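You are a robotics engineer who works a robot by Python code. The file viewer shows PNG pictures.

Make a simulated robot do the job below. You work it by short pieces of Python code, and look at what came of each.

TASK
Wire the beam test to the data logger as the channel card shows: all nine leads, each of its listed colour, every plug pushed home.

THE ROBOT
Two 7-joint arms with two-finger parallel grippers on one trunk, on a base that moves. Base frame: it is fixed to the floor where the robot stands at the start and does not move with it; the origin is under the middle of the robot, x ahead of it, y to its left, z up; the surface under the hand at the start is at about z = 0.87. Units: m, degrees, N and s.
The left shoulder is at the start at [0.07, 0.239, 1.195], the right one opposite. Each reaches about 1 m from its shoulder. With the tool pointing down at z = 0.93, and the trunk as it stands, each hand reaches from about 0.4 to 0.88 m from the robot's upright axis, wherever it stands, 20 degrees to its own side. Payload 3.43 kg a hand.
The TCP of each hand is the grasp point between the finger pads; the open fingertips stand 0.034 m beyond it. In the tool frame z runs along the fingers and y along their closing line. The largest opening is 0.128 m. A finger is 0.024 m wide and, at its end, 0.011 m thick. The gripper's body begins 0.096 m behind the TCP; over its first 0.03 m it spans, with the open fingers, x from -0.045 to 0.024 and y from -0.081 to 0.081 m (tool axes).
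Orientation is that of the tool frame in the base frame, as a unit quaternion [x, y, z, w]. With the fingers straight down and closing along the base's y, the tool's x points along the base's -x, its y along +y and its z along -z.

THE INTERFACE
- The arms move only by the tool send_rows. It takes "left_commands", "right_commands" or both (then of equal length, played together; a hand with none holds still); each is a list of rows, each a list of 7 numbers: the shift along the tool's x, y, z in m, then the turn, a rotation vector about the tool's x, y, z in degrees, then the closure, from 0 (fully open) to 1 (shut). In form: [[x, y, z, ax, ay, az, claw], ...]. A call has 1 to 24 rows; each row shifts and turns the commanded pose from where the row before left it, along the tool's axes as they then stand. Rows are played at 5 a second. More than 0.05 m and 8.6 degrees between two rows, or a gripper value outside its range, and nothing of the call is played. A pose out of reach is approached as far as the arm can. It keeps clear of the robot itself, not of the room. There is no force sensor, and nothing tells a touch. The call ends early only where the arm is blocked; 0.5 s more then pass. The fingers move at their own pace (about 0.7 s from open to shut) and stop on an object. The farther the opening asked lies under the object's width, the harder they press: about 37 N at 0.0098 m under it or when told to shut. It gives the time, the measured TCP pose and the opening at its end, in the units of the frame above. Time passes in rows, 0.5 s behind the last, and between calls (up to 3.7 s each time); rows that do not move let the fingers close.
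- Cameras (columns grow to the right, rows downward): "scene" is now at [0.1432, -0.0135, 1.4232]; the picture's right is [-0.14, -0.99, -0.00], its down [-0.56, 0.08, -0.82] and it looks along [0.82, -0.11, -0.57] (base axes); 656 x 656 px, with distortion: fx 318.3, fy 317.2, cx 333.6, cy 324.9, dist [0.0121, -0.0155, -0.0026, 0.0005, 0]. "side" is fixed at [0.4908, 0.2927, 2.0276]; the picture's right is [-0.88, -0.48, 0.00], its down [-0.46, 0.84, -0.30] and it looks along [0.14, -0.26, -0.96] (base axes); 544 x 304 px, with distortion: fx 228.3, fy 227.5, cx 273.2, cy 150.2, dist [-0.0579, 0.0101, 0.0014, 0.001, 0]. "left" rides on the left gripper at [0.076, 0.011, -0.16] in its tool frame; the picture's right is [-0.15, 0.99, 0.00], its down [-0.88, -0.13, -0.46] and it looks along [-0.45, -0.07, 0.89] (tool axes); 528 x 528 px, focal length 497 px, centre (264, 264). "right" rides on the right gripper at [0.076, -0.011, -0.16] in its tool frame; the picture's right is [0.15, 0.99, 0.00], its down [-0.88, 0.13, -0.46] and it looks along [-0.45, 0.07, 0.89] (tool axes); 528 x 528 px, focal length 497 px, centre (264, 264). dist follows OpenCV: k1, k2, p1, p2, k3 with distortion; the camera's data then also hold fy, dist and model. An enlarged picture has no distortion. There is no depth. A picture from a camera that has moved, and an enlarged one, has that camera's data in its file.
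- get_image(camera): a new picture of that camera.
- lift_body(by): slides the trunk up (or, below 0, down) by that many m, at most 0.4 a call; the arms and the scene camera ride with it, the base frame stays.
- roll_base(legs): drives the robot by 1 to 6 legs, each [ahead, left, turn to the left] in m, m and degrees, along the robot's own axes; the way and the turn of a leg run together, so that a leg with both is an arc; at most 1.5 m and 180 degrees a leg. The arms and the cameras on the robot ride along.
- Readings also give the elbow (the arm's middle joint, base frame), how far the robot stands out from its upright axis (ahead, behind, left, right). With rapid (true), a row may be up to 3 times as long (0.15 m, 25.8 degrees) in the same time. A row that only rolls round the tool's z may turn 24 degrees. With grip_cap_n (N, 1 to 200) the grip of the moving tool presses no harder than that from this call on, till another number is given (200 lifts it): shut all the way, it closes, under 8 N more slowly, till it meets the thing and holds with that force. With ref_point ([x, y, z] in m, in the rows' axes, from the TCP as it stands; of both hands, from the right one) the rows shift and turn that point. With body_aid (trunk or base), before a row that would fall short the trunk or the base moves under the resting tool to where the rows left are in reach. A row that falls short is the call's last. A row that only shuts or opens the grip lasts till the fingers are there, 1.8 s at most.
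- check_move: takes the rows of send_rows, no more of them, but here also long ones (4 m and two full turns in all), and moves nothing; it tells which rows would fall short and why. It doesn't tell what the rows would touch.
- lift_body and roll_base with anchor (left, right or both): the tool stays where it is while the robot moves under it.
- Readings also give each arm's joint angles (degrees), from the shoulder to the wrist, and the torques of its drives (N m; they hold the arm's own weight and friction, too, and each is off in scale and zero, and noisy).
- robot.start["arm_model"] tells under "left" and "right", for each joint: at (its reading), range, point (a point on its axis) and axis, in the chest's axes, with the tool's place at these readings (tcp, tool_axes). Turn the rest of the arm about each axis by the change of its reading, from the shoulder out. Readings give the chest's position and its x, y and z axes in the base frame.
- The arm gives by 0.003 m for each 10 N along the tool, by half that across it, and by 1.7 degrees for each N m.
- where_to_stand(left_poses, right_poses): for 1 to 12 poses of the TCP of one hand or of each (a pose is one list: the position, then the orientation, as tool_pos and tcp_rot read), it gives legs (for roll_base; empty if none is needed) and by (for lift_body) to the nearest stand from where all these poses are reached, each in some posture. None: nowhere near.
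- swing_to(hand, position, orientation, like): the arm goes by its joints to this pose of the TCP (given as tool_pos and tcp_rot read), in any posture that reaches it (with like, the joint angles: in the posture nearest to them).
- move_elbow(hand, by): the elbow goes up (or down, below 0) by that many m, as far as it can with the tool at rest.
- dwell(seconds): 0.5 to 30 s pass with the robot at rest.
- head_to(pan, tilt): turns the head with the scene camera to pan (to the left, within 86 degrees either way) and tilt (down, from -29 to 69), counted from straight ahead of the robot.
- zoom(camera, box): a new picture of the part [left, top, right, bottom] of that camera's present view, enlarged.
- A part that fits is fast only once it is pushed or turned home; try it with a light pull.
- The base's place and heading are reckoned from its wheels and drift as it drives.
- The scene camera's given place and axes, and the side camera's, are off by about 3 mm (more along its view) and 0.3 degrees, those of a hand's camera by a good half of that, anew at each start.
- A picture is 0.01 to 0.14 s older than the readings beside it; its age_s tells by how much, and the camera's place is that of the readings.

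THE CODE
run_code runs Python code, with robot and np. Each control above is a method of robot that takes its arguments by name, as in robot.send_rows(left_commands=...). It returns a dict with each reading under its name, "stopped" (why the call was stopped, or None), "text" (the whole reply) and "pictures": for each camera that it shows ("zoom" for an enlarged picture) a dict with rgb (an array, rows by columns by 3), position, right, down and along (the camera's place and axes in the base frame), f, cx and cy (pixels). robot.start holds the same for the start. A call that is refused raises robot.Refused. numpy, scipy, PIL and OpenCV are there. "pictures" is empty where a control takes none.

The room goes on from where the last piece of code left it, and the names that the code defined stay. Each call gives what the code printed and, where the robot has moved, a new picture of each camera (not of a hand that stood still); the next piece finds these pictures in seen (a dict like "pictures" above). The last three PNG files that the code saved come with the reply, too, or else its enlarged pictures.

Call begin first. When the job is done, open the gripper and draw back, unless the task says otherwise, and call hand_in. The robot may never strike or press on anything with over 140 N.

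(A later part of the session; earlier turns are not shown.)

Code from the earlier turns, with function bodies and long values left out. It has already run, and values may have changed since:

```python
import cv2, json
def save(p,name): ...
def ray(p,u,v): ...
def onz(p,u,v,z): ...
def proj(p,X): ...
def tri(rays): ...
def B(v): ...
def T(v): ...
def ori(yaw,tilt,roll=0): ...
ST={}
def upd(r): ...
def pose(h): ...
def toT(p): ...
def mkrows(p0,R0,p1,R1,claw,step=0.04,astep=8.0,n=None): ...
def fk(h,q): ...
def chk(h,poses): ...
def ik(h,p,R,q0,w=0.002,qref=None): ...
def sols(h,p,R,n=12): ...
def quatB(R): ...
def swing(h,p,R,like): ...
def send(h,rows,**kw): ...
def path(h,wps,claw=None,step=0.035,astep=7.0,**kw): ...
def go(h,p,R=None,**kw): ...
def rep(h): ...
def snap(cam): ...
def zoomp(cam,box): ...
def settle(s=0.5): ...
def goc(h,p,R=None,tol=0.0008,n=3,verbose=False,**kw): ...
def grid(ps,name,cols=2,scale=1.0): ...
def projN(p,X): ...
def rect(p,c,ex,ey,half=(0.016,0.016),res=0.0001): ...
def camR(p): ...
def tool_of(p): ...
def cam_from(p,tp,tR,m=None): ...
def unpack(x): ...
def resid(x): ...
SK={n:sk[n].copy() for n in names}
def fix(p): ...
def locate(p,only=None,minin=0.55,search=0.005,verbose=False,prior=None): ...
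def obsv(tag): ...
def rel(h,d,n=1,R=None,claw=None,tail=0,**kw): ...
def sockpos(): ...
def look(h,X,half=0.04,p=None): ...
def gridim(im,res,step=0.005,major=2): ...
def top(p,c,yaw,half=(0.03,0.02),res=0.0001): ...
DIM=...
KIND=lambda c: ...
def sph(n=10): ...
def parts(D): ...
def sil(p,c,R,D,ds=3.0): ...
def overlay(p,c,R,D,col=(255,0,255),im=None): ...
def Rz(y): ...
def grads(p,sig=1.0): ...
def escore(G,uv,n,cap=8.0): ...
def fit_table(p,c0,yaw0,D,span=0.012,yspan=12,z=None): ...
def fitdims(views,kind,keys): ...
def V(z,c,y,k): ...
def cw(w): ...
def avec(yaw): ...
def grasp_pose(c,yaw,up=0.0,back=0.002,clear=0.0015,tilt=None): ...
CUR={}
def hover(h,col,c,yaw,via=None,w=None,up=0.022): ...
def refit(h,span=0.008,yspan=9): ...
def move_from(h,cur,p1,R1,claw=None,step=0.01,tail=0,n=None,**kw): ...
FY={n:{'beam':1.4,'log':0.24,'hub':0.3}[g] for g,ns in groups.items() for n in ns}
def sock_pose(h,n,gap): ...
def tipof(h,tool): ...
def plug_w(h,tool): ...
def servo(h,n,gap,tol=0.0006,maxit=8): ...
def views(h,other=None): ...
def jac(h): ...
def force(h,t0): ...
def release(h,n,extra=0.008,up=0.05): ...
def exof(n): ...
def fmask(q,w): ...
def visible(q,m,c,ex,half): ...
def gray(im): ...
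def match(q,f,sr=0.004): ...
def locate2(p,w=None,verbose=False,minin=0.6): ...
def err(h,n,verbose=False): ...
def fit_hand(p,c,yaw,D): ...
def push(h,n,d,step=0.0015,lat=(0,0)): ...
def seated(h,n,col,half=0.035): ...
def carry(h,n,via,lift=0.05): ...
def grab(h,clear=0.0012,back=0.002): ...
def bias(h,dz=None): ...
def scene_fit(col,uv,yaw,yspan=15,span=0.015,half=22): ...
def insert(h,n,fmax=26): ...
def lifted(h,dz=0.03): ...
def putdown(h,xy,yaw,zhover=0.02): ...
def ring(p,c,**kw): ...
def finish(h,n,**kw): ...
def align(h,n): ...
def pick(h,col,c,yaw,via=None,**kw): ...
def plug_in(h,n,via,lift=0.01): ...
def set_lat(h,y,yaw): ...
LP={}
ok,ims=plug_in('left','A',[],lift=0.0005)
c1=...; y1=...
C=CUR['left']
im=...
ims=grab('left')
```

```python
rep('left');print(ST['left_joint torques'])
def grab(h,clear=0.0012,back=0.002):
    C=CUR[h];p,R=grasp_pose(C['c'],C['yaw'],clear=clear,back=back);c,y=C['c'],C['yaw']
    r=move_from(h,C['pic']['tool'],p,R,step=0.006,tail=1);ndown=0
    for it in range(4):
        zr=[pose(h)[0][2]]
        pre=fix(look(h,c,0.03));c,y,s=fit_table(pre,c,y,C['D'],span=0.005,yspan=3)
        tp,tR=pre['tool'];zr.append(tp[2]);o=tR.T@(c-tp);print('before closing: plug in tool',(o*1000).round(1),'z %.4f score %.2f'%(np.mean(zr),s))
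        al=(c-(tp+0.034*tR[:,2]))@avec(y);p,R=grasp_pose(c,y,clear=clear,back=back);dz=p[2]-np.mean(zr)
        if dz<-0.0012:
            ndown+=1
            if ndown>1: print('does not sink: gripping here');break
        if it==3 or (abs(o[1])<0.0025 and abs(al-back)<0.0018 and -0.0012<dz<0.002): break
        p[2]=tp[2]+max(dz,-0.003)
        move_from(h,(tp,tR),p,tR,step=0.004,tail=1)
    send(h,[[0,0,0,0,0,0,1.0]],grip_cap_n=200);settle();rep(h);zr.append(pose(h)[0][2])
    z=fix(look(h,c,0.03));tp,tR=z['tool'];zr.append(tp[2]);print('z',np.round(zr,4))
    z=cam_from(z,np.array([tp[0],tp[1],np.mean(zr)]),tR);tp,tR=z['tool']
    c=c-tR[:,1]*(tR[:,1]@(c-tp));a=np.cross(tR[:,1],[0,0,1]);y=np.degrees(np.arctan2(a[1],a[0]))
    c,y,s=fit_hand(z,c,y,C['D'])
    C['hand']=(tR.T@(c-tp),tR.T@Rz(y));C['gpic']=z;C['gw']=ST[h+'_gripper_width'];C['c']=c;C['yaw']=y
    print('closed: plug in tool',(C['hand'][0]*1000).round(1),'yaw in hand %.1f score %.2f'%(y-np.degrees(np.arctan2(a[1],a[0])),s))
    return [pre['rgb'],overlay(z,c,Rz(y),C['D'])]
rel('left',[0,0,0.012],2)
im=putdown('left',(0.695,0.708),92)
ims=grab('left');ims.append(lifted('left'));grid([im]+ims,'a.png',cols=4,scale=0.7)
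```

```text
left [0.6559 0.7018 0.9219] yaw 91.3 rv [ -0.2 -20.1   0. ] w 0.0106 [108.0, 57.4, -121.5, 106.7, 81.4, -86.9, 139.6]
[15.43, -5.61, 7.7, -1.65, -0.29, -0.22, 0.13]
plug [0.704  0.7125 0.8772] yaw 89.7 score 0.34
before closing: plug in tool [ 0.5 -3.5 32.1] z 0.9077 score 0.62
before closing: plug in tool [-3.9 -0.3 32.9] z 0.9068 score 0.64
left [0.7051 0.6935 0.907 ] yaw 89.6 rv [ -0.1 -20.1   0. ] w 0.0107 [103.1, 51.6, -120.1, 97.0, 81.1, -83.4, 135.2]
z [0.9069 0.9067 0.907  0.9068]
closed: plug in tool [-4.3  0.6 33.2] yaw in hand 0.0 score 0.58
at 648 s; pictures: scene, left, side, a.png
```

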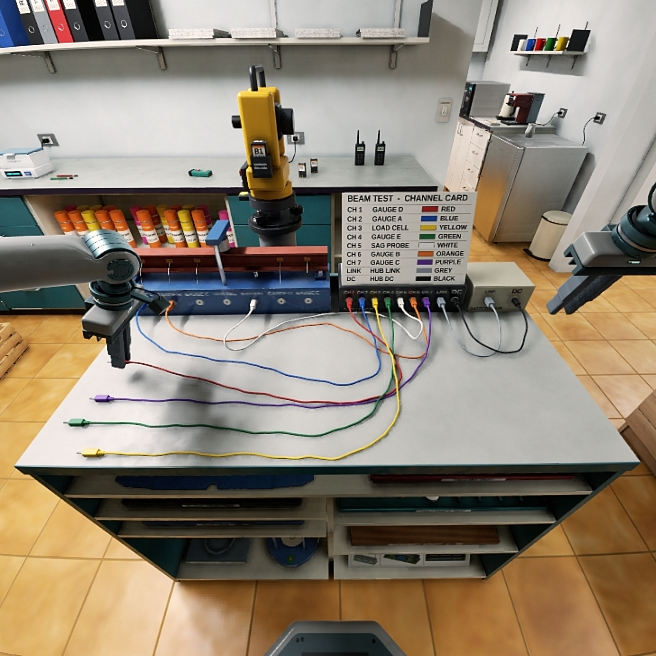

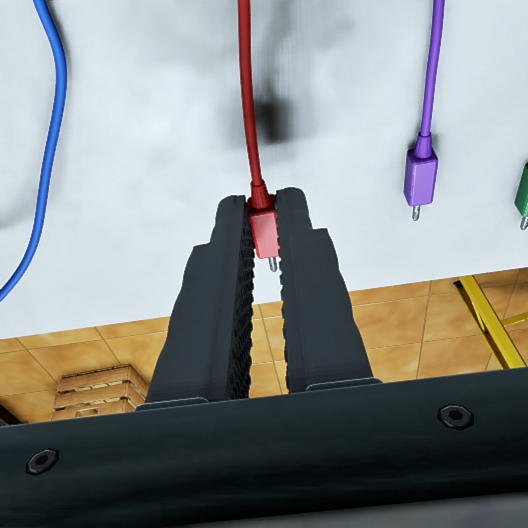

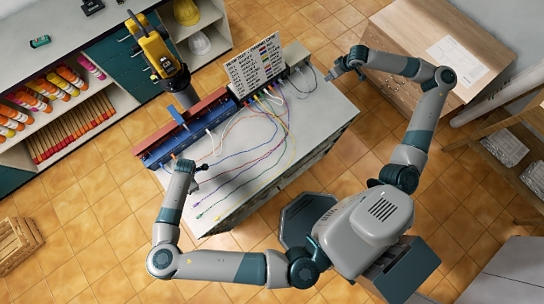

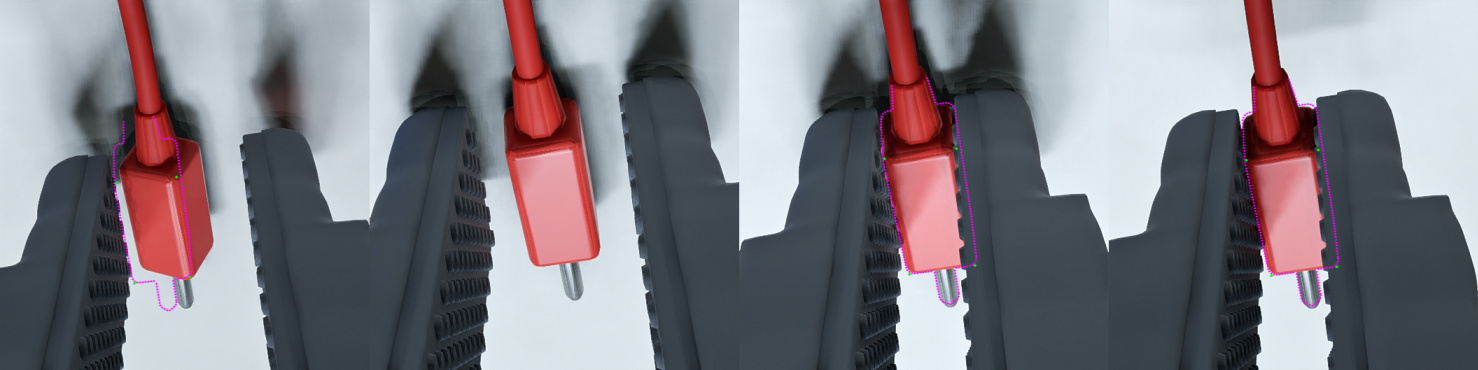

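```python
ok,ims=plug_in('left','D',[((0.74,0.62,1.01),ori(60,20)),((0.78,0.47,1.04),ori(25,20)),((0.83,0.385,1.0),ori(3,20))])
grid(ims,'a.png',cols=3,scale=0.7)
```

```text
left [0.8674 0.3828 0.9468] yaw 1.4 rv [ -0.4 -20.1   0.1] w 0.0107 [98.7, 23.8, -109.4, 80.4, 82.3, -65.3, 61.4]
  e [-11.8   0.9   0.5] ['E', 't6']
  e [-7.2 -0.8  0.2] ['E', 't6']
  e [-7.2 -0.8  0.2] ['E', 't6']
  e [-2.5  1.1  0.2] ['E', 't7']
  e [-2.2 -0.5 -0.6] ['E', 't7']
  e [-2.1 -0.5  0.2] ['E', 't8']
aligned True
  push 6.1 -> e [ 2.9  0.2 -0.3] F [ 3. -1.  0.] rms 0.03 
  push 11.7 -> e [12.   0.2 -0.3] F [ 9. -2. -2.] rms 0.05 
  push 2.0 -> e [13.6  0.2 -0.3] F [10. -2. -1.] rms 0.06 
  push 2.0 -> e [13.6  0.2 -0.4] F [13. -4. -1.] rms 0.02 
  push 2.0 -> e [13.6  0.2 -0.4] F [17. -3. -3.] rms 0.03 
  push -9.1 -> e [13.6  0.2 -0.3] F [ 1. -1.  1.] rms 0.03 
  push -1.0 -> e [13.5  0.2 -0.2] F [-3. -0.  2.] rms 0.03 
home at 13.6, held True
  push 3.0 -> e [13.5  0.2 -0.2] F [0. 0. 1.] rms 0.03 
done True
at 669 s; pictures: scene, left, side, a.png
```

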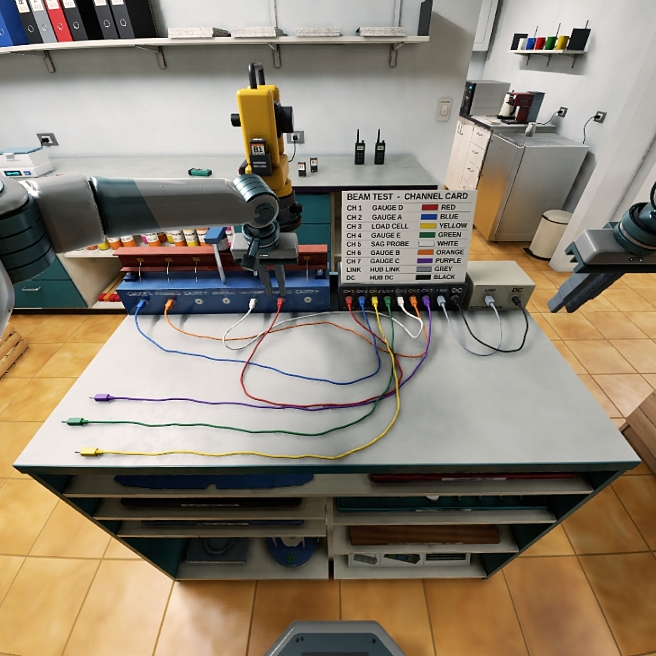

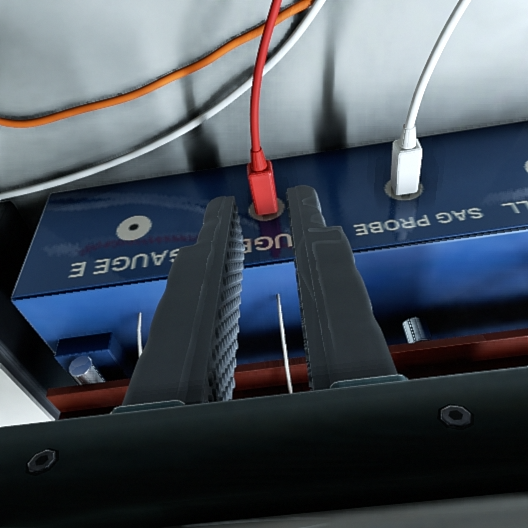

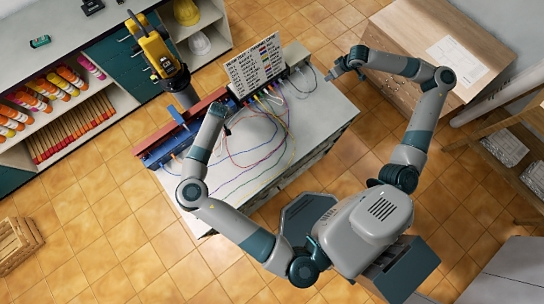

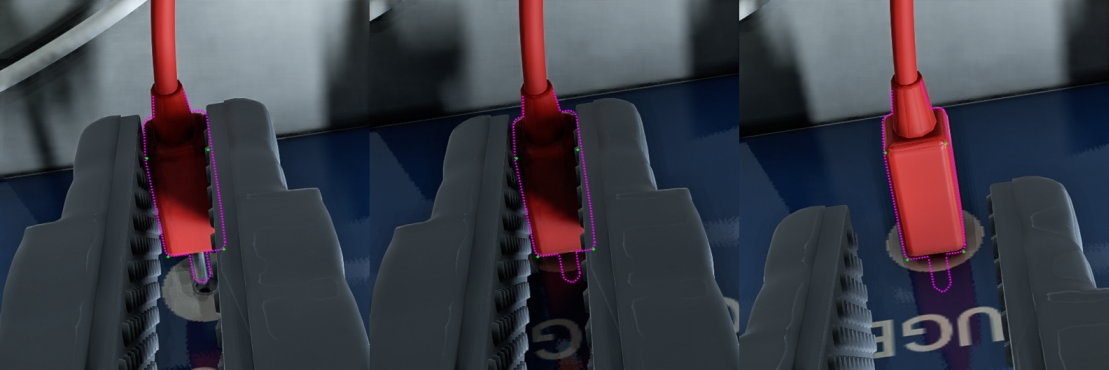

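```python
ims=pick('left','purple',(0.632,0.719,0.877),88,via=[((0.77,0.42,1.04),ori(10,20)),((0.64,0.68,1.02),ori(82,20))])
grid(ims,'a.png',cols=3,scale=0.7)
```

```text
left [0.6314 0.7023 0.9295] yaw 88.0 rv [  0.1 -19.8  -0. ] w 0.0228 [108.6, 60.5, -121.8, 112.4, 79.0, -87.0, 139.2]
plug [0.6329 0.7169 0.8772] yaw 89.7 score 0.62
before closing: plug in tool [-1.4 -0.6 33.8] z 0.9088 score 0.62
left [0.6308 0.705  0.9093] yaw 89.8 rv [  0.1 -19.9  -0. ] w 0.0108 [106.1, 60.3, -122.0, 111.3, 77.7, -85.5, 141.2]
z [0.9092 0.9085 0.9093 0.9085]
closed: plug in tool [-2.1  0.6 34.4] yaw in hand -0.5 score 0.52
at 678 s; pictures: scene, left, side, a.png
```

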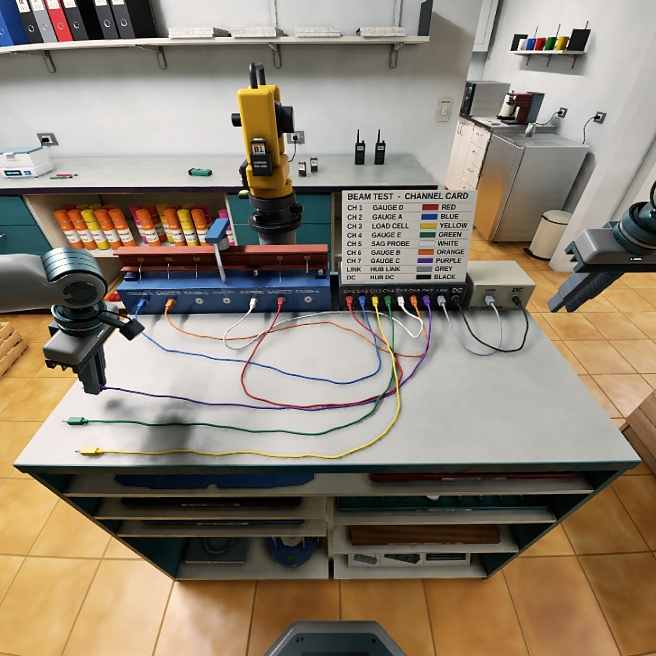

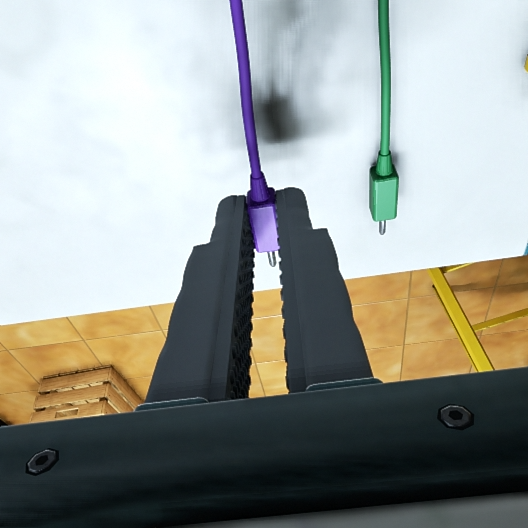

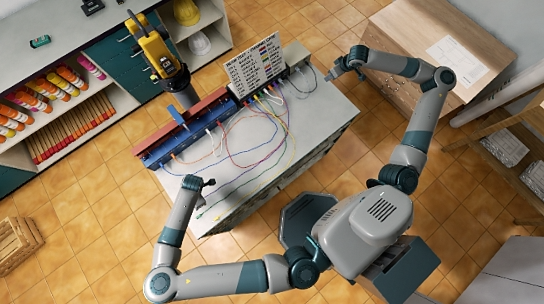

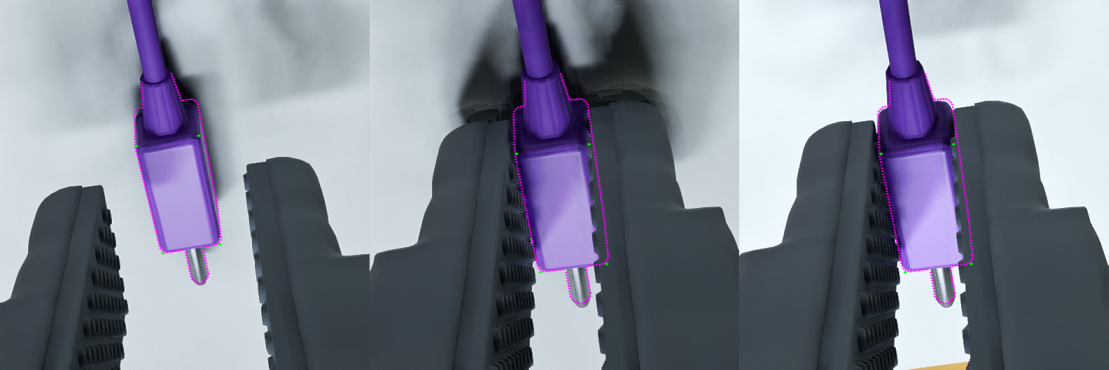

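```python
ok,ims=plug_in('left','C',[((0.69,0.67,0.99),ori(55,20)),((0.77,0.62,1.0),ori(20,20)),((0.82,0.60,0.99),ori(3,20))]);ims=ims[1:]
if ok:
    ims+=pick('left','green',LP['green']+[0.006,0.002,0],88,via=[((0.76,0.62,1.04),ori(10,20)),((0.59,0.70,1.02),ori(82,20))])[1:]
grid(ims,'a.png',cols=4,scale=0.7)
```

```text
left [0.8625 0.6    0.9473] yaw 1.9 rv [ -0. -20.   0.] w 0.0108 [101.1, 43.6, -113.3, 80.8, 87.2, -60.1, 41.1]
  e [-13.1   2.3  -1. ] ['LOAD', 't9']
  e [-8.3  0.7 -0.1] ['LOAD', 't8']
  e [-8.3  0.7 -0.1] ['LOAD', 't8']
  e [-2.2  0.1  0.4] ['LOAD', 't9']
aligned True
  push 6.3 -> e [ 3.8 -0.2 -0.8] F [3. 1. 1.] rms 0.06 
  push 11.7 -> e [13.9 -0.2 -0.8] F [10.  1.  0.] rms 0.05 
  push 2.0 -> e [13.9 -0.1 -0.8] F [13.  0. -2.] rms 0.05 
  push 2.0 -> e [13.9 -0.1 -0.8] F [16.  0. -2.] rms 0.04 
  push -6.8 -> e [13.9 -0.1 -0.8] F [ 7. -1.  0.] rms 0.04 
  push -1.0 -> e [13.9 -0.1 -0.8] F [ 4. -0.  1.] rms 0.04 
  push -1.0 -> e [14.  -0.1 -0.8] F [-0. -0.  2.] rms 0.05 
home at 13.9, held True
  push 3.0 -> e [13.9 -0.1 -0.8] F [5. 1. 1.] rms 0.04 
done True
left [0.5711 0.7221 0.9317] yaw 88.4 rv [ -0.1 -20.1   0. ] w 0.0225 [110.1, 69.1, -121.8, 121.9, 76.3, -90.7, 140.8]
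plug [0.5753 0.7385 0.8772] yaw 90.7 score 0.64
before closing: plug in tool [-2.3  0.9 34. ] z 0.9080 score 0.64
left [0.5769 0.7254 0.9079] yaw 90.3 rv [ -0. -20.   0.] w 0.0107 [107.1, 68.0, -122.0, 119.8, 74.9, -88.6, 142.7]
z [0.9077 0.9084 0.9079 0.9086]
closed: plug in tool [-2.4  0.6 33.8] yaw in hand 0.0 score 0.54
at 706 s; pictures: scene, left, side, a.png
```

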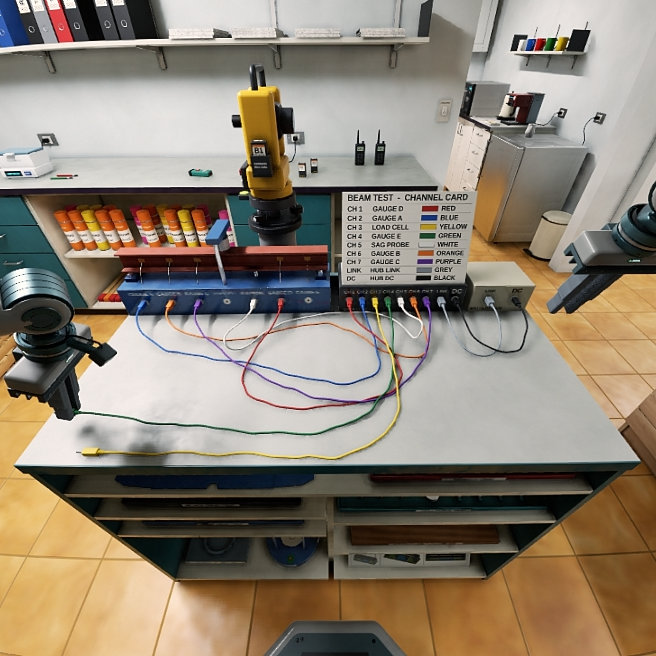

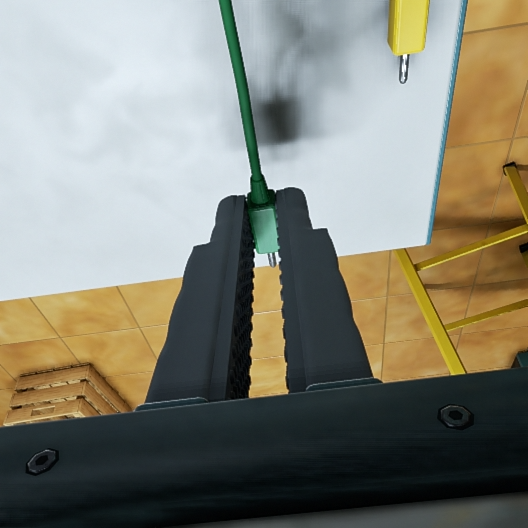

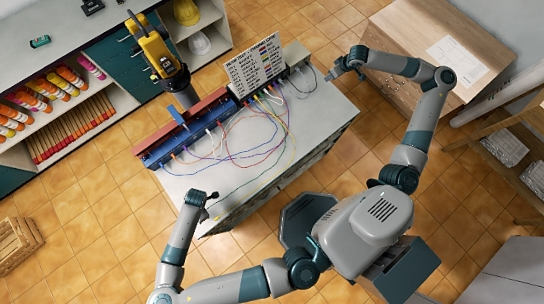

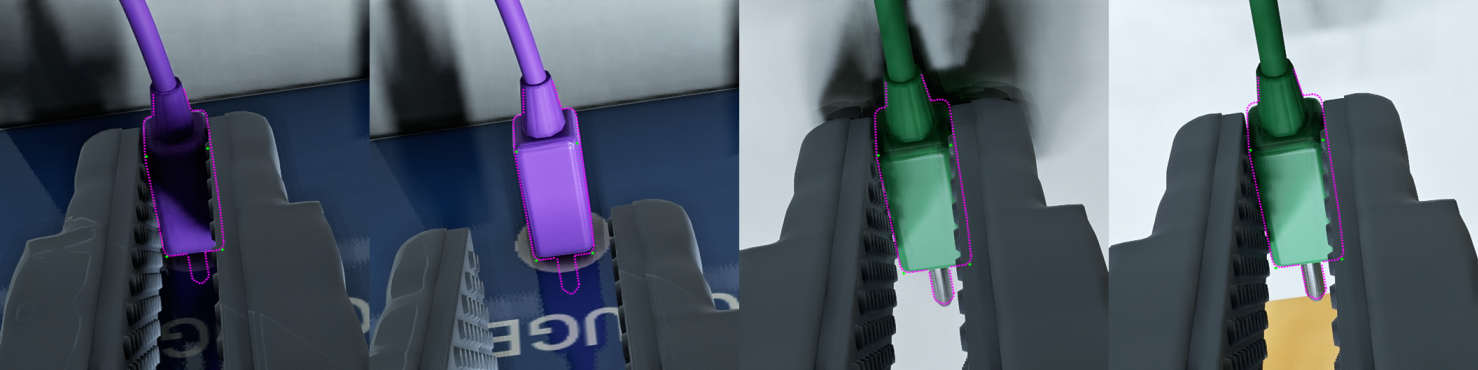

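```python
ok,ims=plug_in('left','E',[((0.70,0.69,1.0),ori(65,20)),((0.78,0.55,1.06),ori(35,20)),((0.82,0.36,1.05),ori(8,20)),((0.835,0.313,1.0),ori(2,20))])
grid(ims,'a.png',cols=3,scale=0.7)
```

```text
left [0.8698 0.3108 0.9474] yaw 1.6 rv [  0.1 -20.4  -0. ] w 0.0107 [97.6, 16.1, -107.4, 76.2, 82.0, -67.1, 65.2]
  e [-13.6  -0.2  -0.3] ['t8']
  e [-7.2  0.5  0.5] ['t8']
  e [-7.2  0.5  0.5] ['t8']
  e [-1.3 -0.3  0.2] ['t9']
aligned True
  push 5.3 -> e [2.7 0.1 0.1] F [ 2. -2. -0.] rms 0.02 
  push 11.7 -> e [13.1  0.1  0.1] F [ 8. -3. -0.] rms 0.04 
  push 2.0 -> e [13.2  0.1  0.1] F [10. -3. -1.] rms 0.04 
  push 2.0 -> e [13.2  0.1  0.1] F [16. -5. -2.] rms 0.06 
  push -7.5 -> e [13.2  0.2  0.2] F [-2. -2.  1.] rms 0.05 
home at 13.2, held True
  push 3.0 -> e [13.2  0.2  0.2] F [ 2. -3. -1.] rms 0.04 
done True
at 727 s; pictures: scene, left, side, a.png
```

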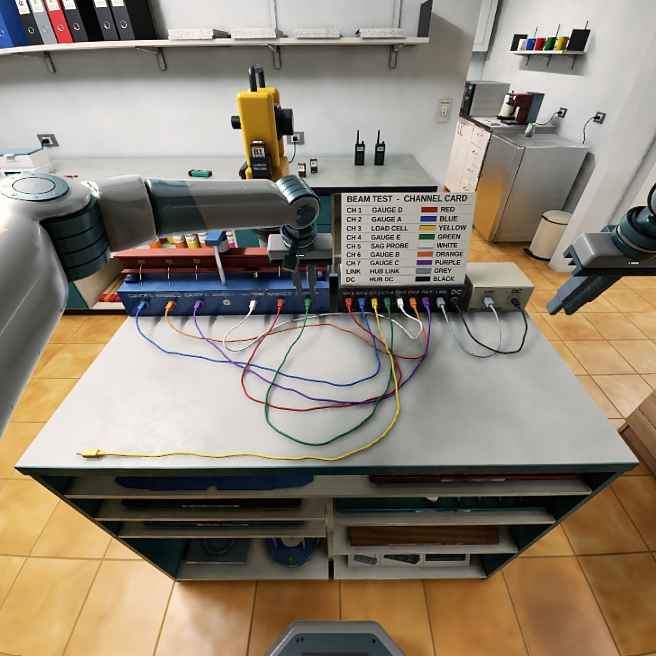

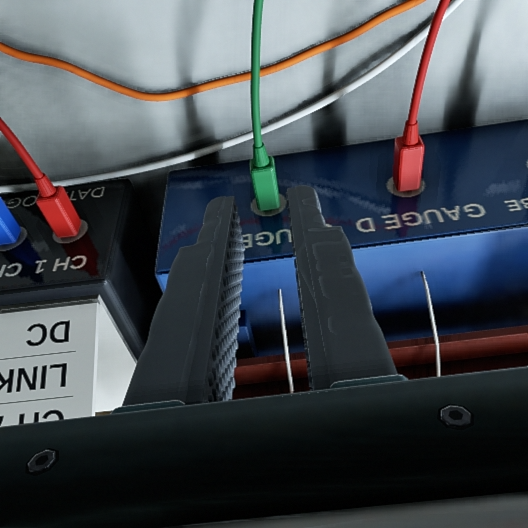

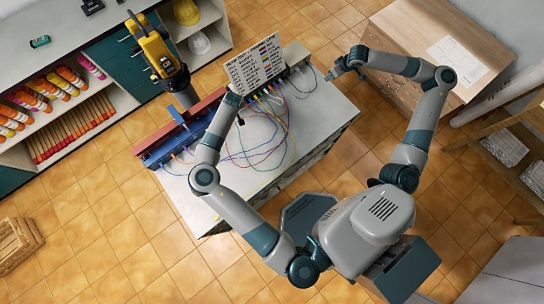

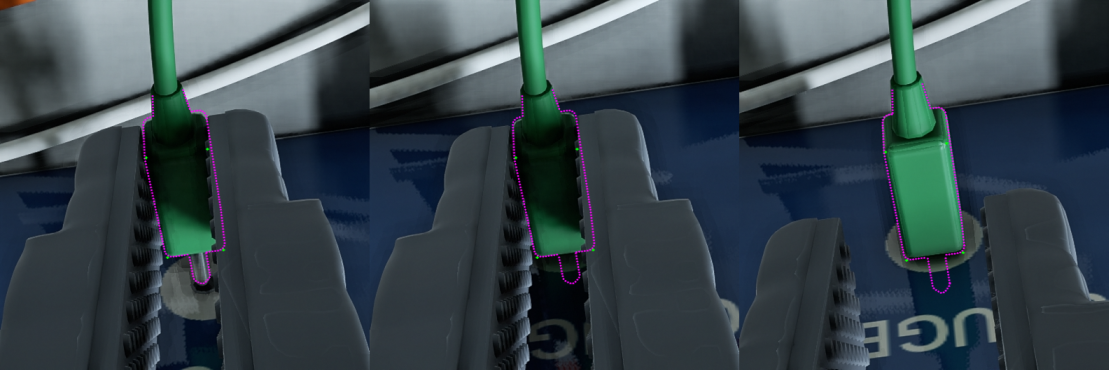

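```python
cy=LP['yellow']+[0.007,0.003,0];via=[((0.76,0.36,1.04),ori(8,20)),((0.56,0.65,1.02),ori(75,20))]
t_=chk('left',via+[grasp_pose(cy,88,0.06),grasp_pose(cy,92,0.0)]);print(t_)
if 'every row' in t_:
    ims=pick('left','yellow',cy,88,via=via);grid(ims,'a.png',cols=3,scale=0.7)
```

```text
every row is in reach
left [0.5145 0.6607 0.9287] yaw 87.8 rv [  0.  -19.7  -0. ] w 0.0226 [110.9, 66.8, -122.9, 134.9, 77.6, -92.5, 155.1]
plug [0.5135 0.6761 0.8772] yaw 90.0 score 0.63
before closing: plug in tool [-2.4  2.1 32.3] z 0.9071 score 0.62
left [0.5157 0.6621 0.9077] yaw 90.1 rv [  0.4 -20.4  -0.1] w 0.0107 [107.7, 65.7, -123.6, 134.1, 74.9, -91.2, 158.5]
z [0.9075 0.9066 0.9077 0.9062]
closed: plug in tool [-3.4  0.2 33. ] yaw in hand -0.5 score 0.58
at 736 s; pictures: scene, left, side, a.png
```

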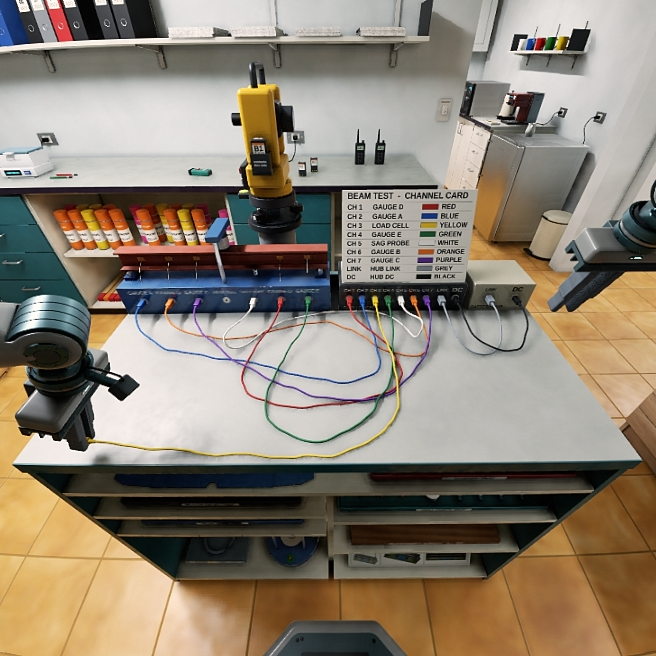

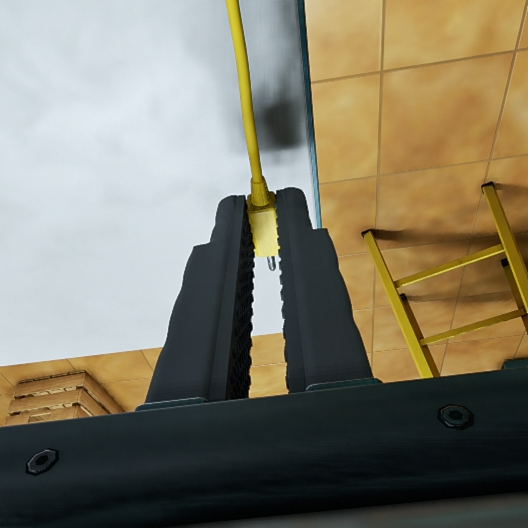

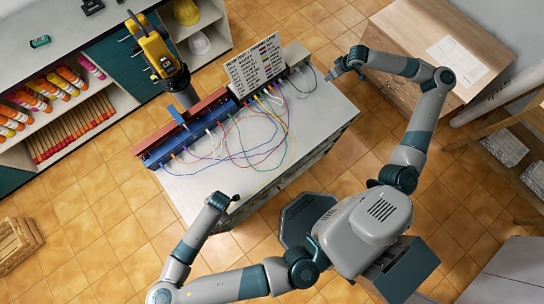

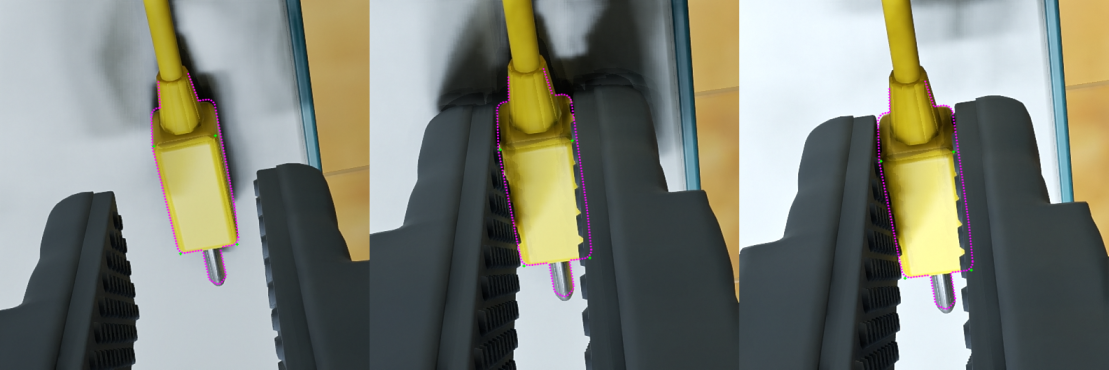

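```python
set_lat('left',0.0005,-0.3)
ok,ims=plug_in('left','LOAD',[((0.62,0.66,0.99),ori(65,20)),((0.74,0.60,1.01),ori(30,20)),((0.82,0.53,0.995),ori(3,20))])
grid(ims,'a.png',cols=3,scale=0.7)
```

```text
left [0.8658 0.5246 0.9462] yaw 1.5 rv [  0.2 -20.3  -0. ] w 0.0107 [100.6, 37.7, -111.6, 82.8, 84.9, -61.9, 49.3]
  e [-11.1  -2.4   0.4] ['t8']
  e [-6.7 -0.2  0.5] ['t8']
  e [-6.7 -0.2  0.5] ['t8']
  e [-2.2  0.2  0.3] ['t8']
aligned True
  push 6.2 -> e [ 3.7  0.2 -1.5] F [1. 1. 1.] rms 0.02 
  push 11.7 -> e [10.2  0.2 -1.6] F [10. -0. -1.] rms 0.02 
  push 2.0 -> e [14.5  0.2 -1.6] F [9. 1. 0.] rms 0.02 
  push 2.0 -> e [14.7  0.2 -1.6] F [11.  1.  0.] rms 0.02 
  push 2.0 -> e [14.6  0.2 -1.6] F [16.  0. -1.] rms 0.02 
  push -8.1 -> e [14.7  0.2 -1.5] F [1. 1. 2.] rms 0.04 
  push -1.0 -> e [14.6  0.2 -1.5] F [-2.  1.  3.] rms 0.03 
home at 14.6, held True
  push 3.0 -> e [14.6  0.2 -1.5] F [1. 0. 3.] rms 0.01 
done True
at 756 s; pictures: scene, left, side, a.png
```

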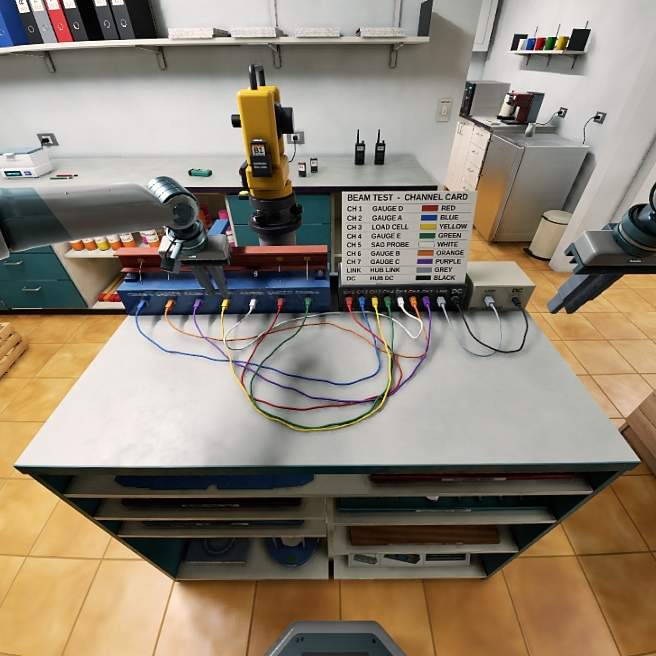

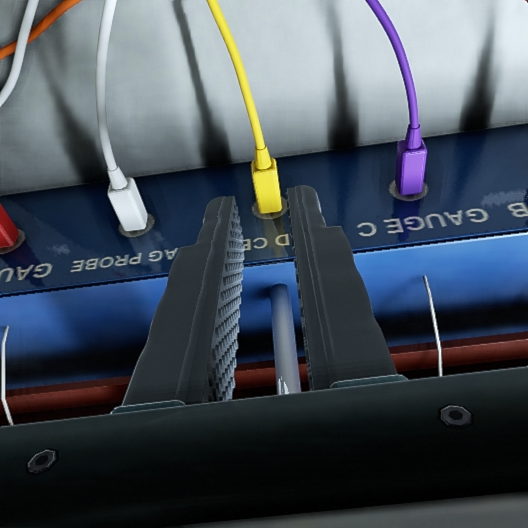

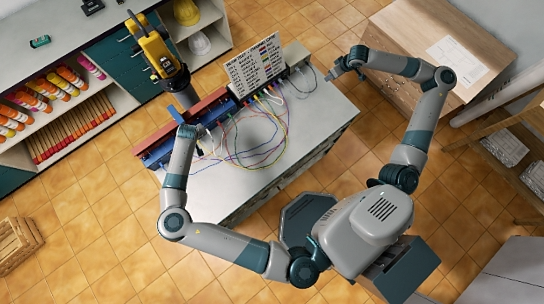

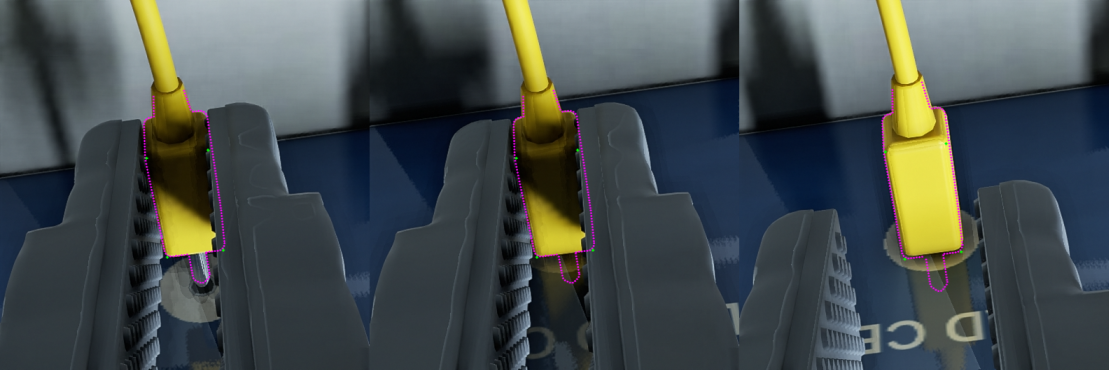

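```python
WIRE={'CH1':'red','CH2':'blue','CH3':'yellow','CH4':'green','CH5':'white','CH6':'orange','CH7':'purple','LINK':'grey','DC':'black','HLINK':'grey','HDC':'black','A':'blue','B':'orange','C':'purple','LOAD':'yellow','SAG':'white','D':'red','E':'green'}
def check(h,ns):
    p=locate2(snap(h),verbose=True);out=[]
    for n in ns:
        a=avec(FY[n]);c=SK[n]-a*0.017;z=cam_from(look(h,c,0.036,p=p),*p['tool']);D=DIM[KIND(WIRE[n])]
        z2=dict(z);z2['rgb']=overlay(z,SK[n]-a*(D['L']/2),Rz(FY[n]),dict(D,PL=0.0017))
        im=rect(z2,c,exof(n),-a,(0.0125,0.028),0.000125)
        im=np.clip((im/255.)**0.7*255,0,255).astype(np.uint8);cv2.putText(im,n,(5,440),0,0.7,(255,0,0),2);out.append(im)
    return out
o1=[]
path('left',[((0.82,0.60,1.04),ori(0,15))],claw=0.0)
for l,ns in((0.71,['A','B']),(0.565,['C','LOAD']),(0.42,['SAG','D']),(0.33,['E'])):
    r=go('left',(0.85,l,1.02),ori(0,5));settle();o1+=check('left',ns)
grid(o1,'a.png',cols=7)
path('left',[((0.76,0.40,1.06),ori(0,15)),((0.66,0.62,1.12),ori(0,20))])
o2=[]
path('right',[((0.80,-0.19,1.05),ori(0,10))],claw=0.0)
for l,ns in((-0.20,['HDC','HLINK']),(-0.04,['DC','LINK','CH7']),(0.065,['CH6','CH5','CH4']),(0.168,['CH3','CH2','CH1'])):
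    r=go('right',(0.85,l,1.02),ori(0,5));settle();o2+=check('right',ns)
o2=o2[::-1];grid(o2[:7],'b.png',cols=7);grid(o2[7:],'c.png',cols=4)
path('right',[((0.76,0.08,1.06),ori(0,15)),((0.66,-0.14,1.12),ori(0,20))]);settle()
```

```text
['t13'] dx [ 0.8 -0.4  0.3] [ 0.   -0.02 -0.03] rms 0.03
['t15'] dx [0.6 0.9 0.4] [-0.01 -0.02  0.05] rms 0.04
['t15'] dx [-0.4 -0.2  0. ] [-0.01  0.01 -0.  ] rms 0.04
['t10'] dx [ 0.6 -0.1  0.6] [-0.01 -0.03  0.  ] rms 0.04
['t11'] dx [ 0.3 -0.3 -0. ] [ 0.03 -0.01  0.  ] rms 0.04
['t4'] dx [-1.5 -1.1 -1.6] [-0.02  0.08 -0.03] rms 0.07
['t16'] dx [-1.1 -1.3 -1.4] [-0.03  0.06 -0.05] rms 0.03
['t13'] dx [-1.3  0.7  0.7] [ 0.03 -0.01 -0.02] rms 0.05
at 781 s; pictures: scene, right, left, side, a.png, b.png, c.png
```

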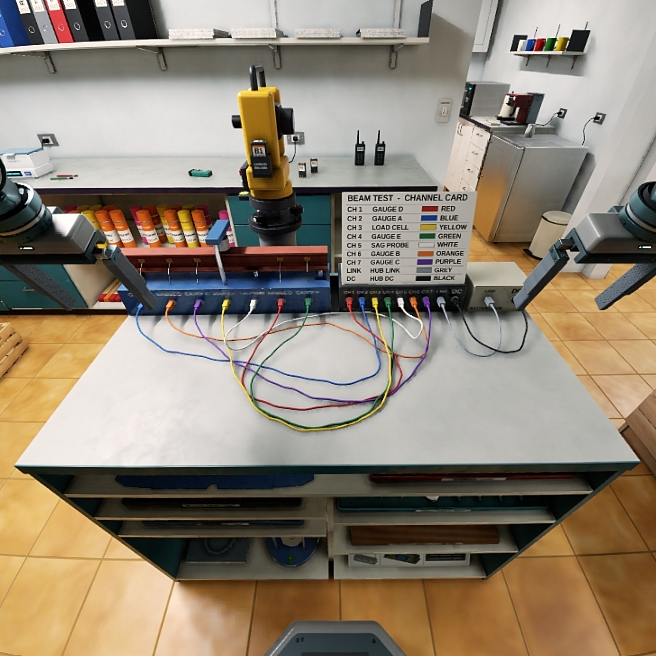

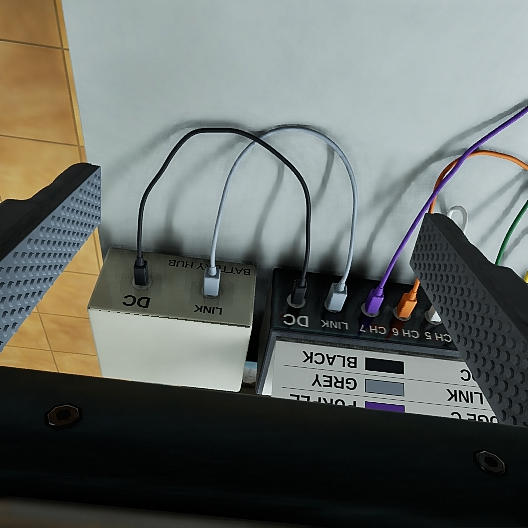

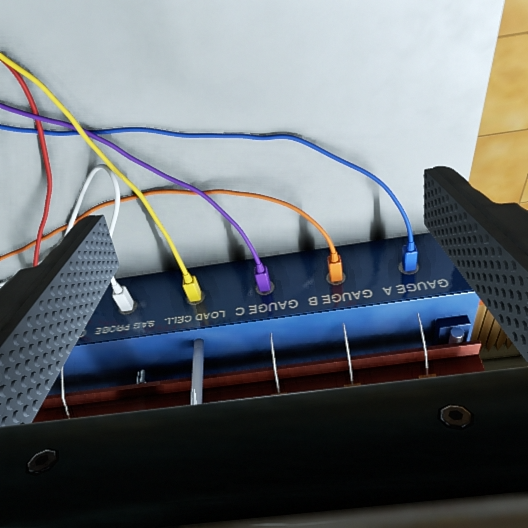

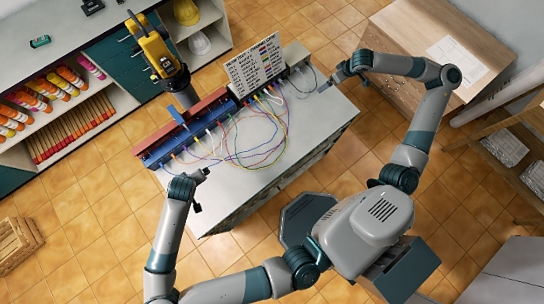

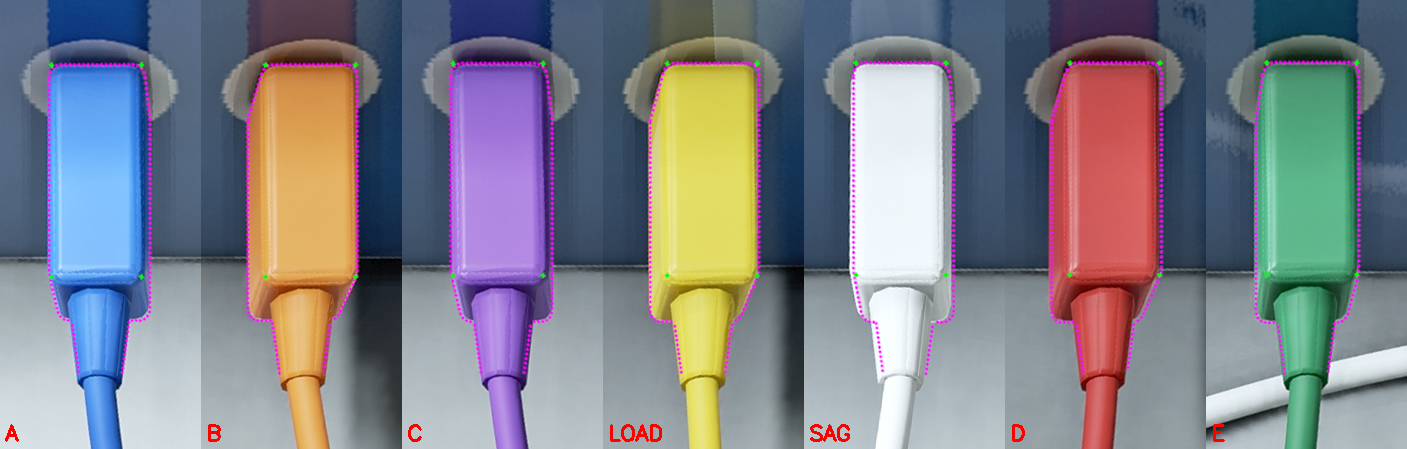

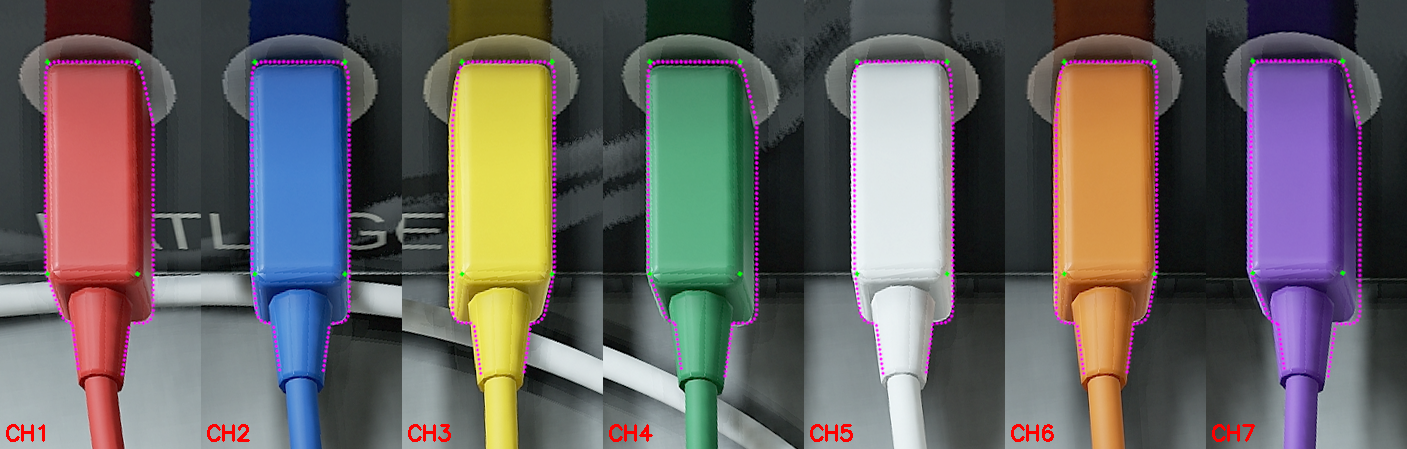

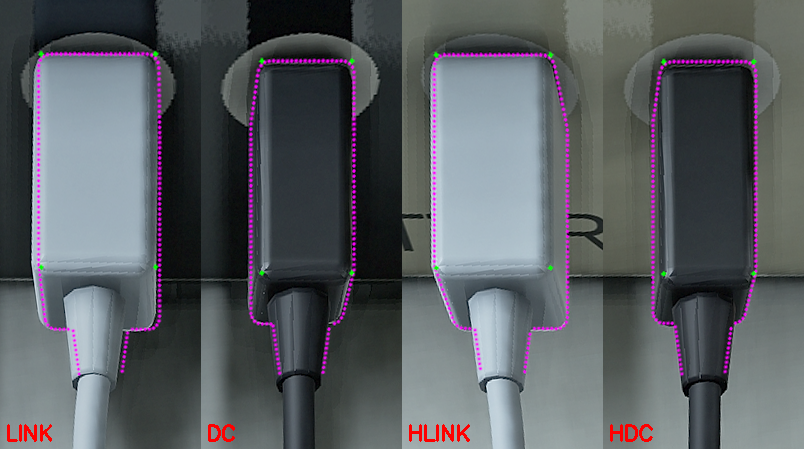

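```python
wl=[((0.76,0.36,1.10),ori(-45,20)),((0.84,0.22,1.08),ori(-90,20)),((0.885,0.20,1.06),ori(-90,20))]
t_=chk('left',wl);print(t_);ims=[]
if 'every row' in t_:
    path('left',wl,claw=0.45);settle();rep('left');p=fix(snap('left'));print(p['position'])
    ims+=[look('left',SK[n]+[-0.008,0,0],0.03,p=p)['rgb'] for n in('CH2','CH4')]
    path('left',[((0.80,0.26,1.09),ori(-85,20)),((0.66,0.62,1.12),ori(0,20))],claw=0.0)
wr=[((0.78,-0.2,1.08),ori(60,10)),((0.85,-0.21,1.03),ori(90,3)),((0.893,-0.21,1.03),ori(90,0))]
t_=chk('right',wr);print(t_)
if 'every row' in t_:
    path('right',wr,claw=0.3);settle();rep('right');p=fix(snap('right'));print(p['position'])
    ims.append(look('right',SK['HDC']+[-0.008,0,0],0.025,p=p)['rgb'])
    path('right',[((0.80,-0.2,1.07),ori(80,10)),((0.66,-0.14,1.12),ori(0,20))],claw=0.0)
settle();grid(ims,'a.png',cols=3)
```

```text
every row is in reach
left [0.8866 0.1996 1.0584] yaw -90.1 rv [  0.2 -19.9  -0. ] w 0.0701 [97.7, -0.9, -92.0, 33.4, 112.4, -83.8, -55.9]
[0.8981 0.3232 1.1801]
every row is in reach
right [ 0.8947 -0.2073  1.0308] yaw 90.3 rv [ 0.3 -0.4 -0. ] w 0.0899 [98.8, 27.5, -103.3, 25.9, 102.0, -92.6, -92.4]
[ 0.9047 -0.2832  1.1853]
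at 800 s; pictures: scene, left, side, a.png
```

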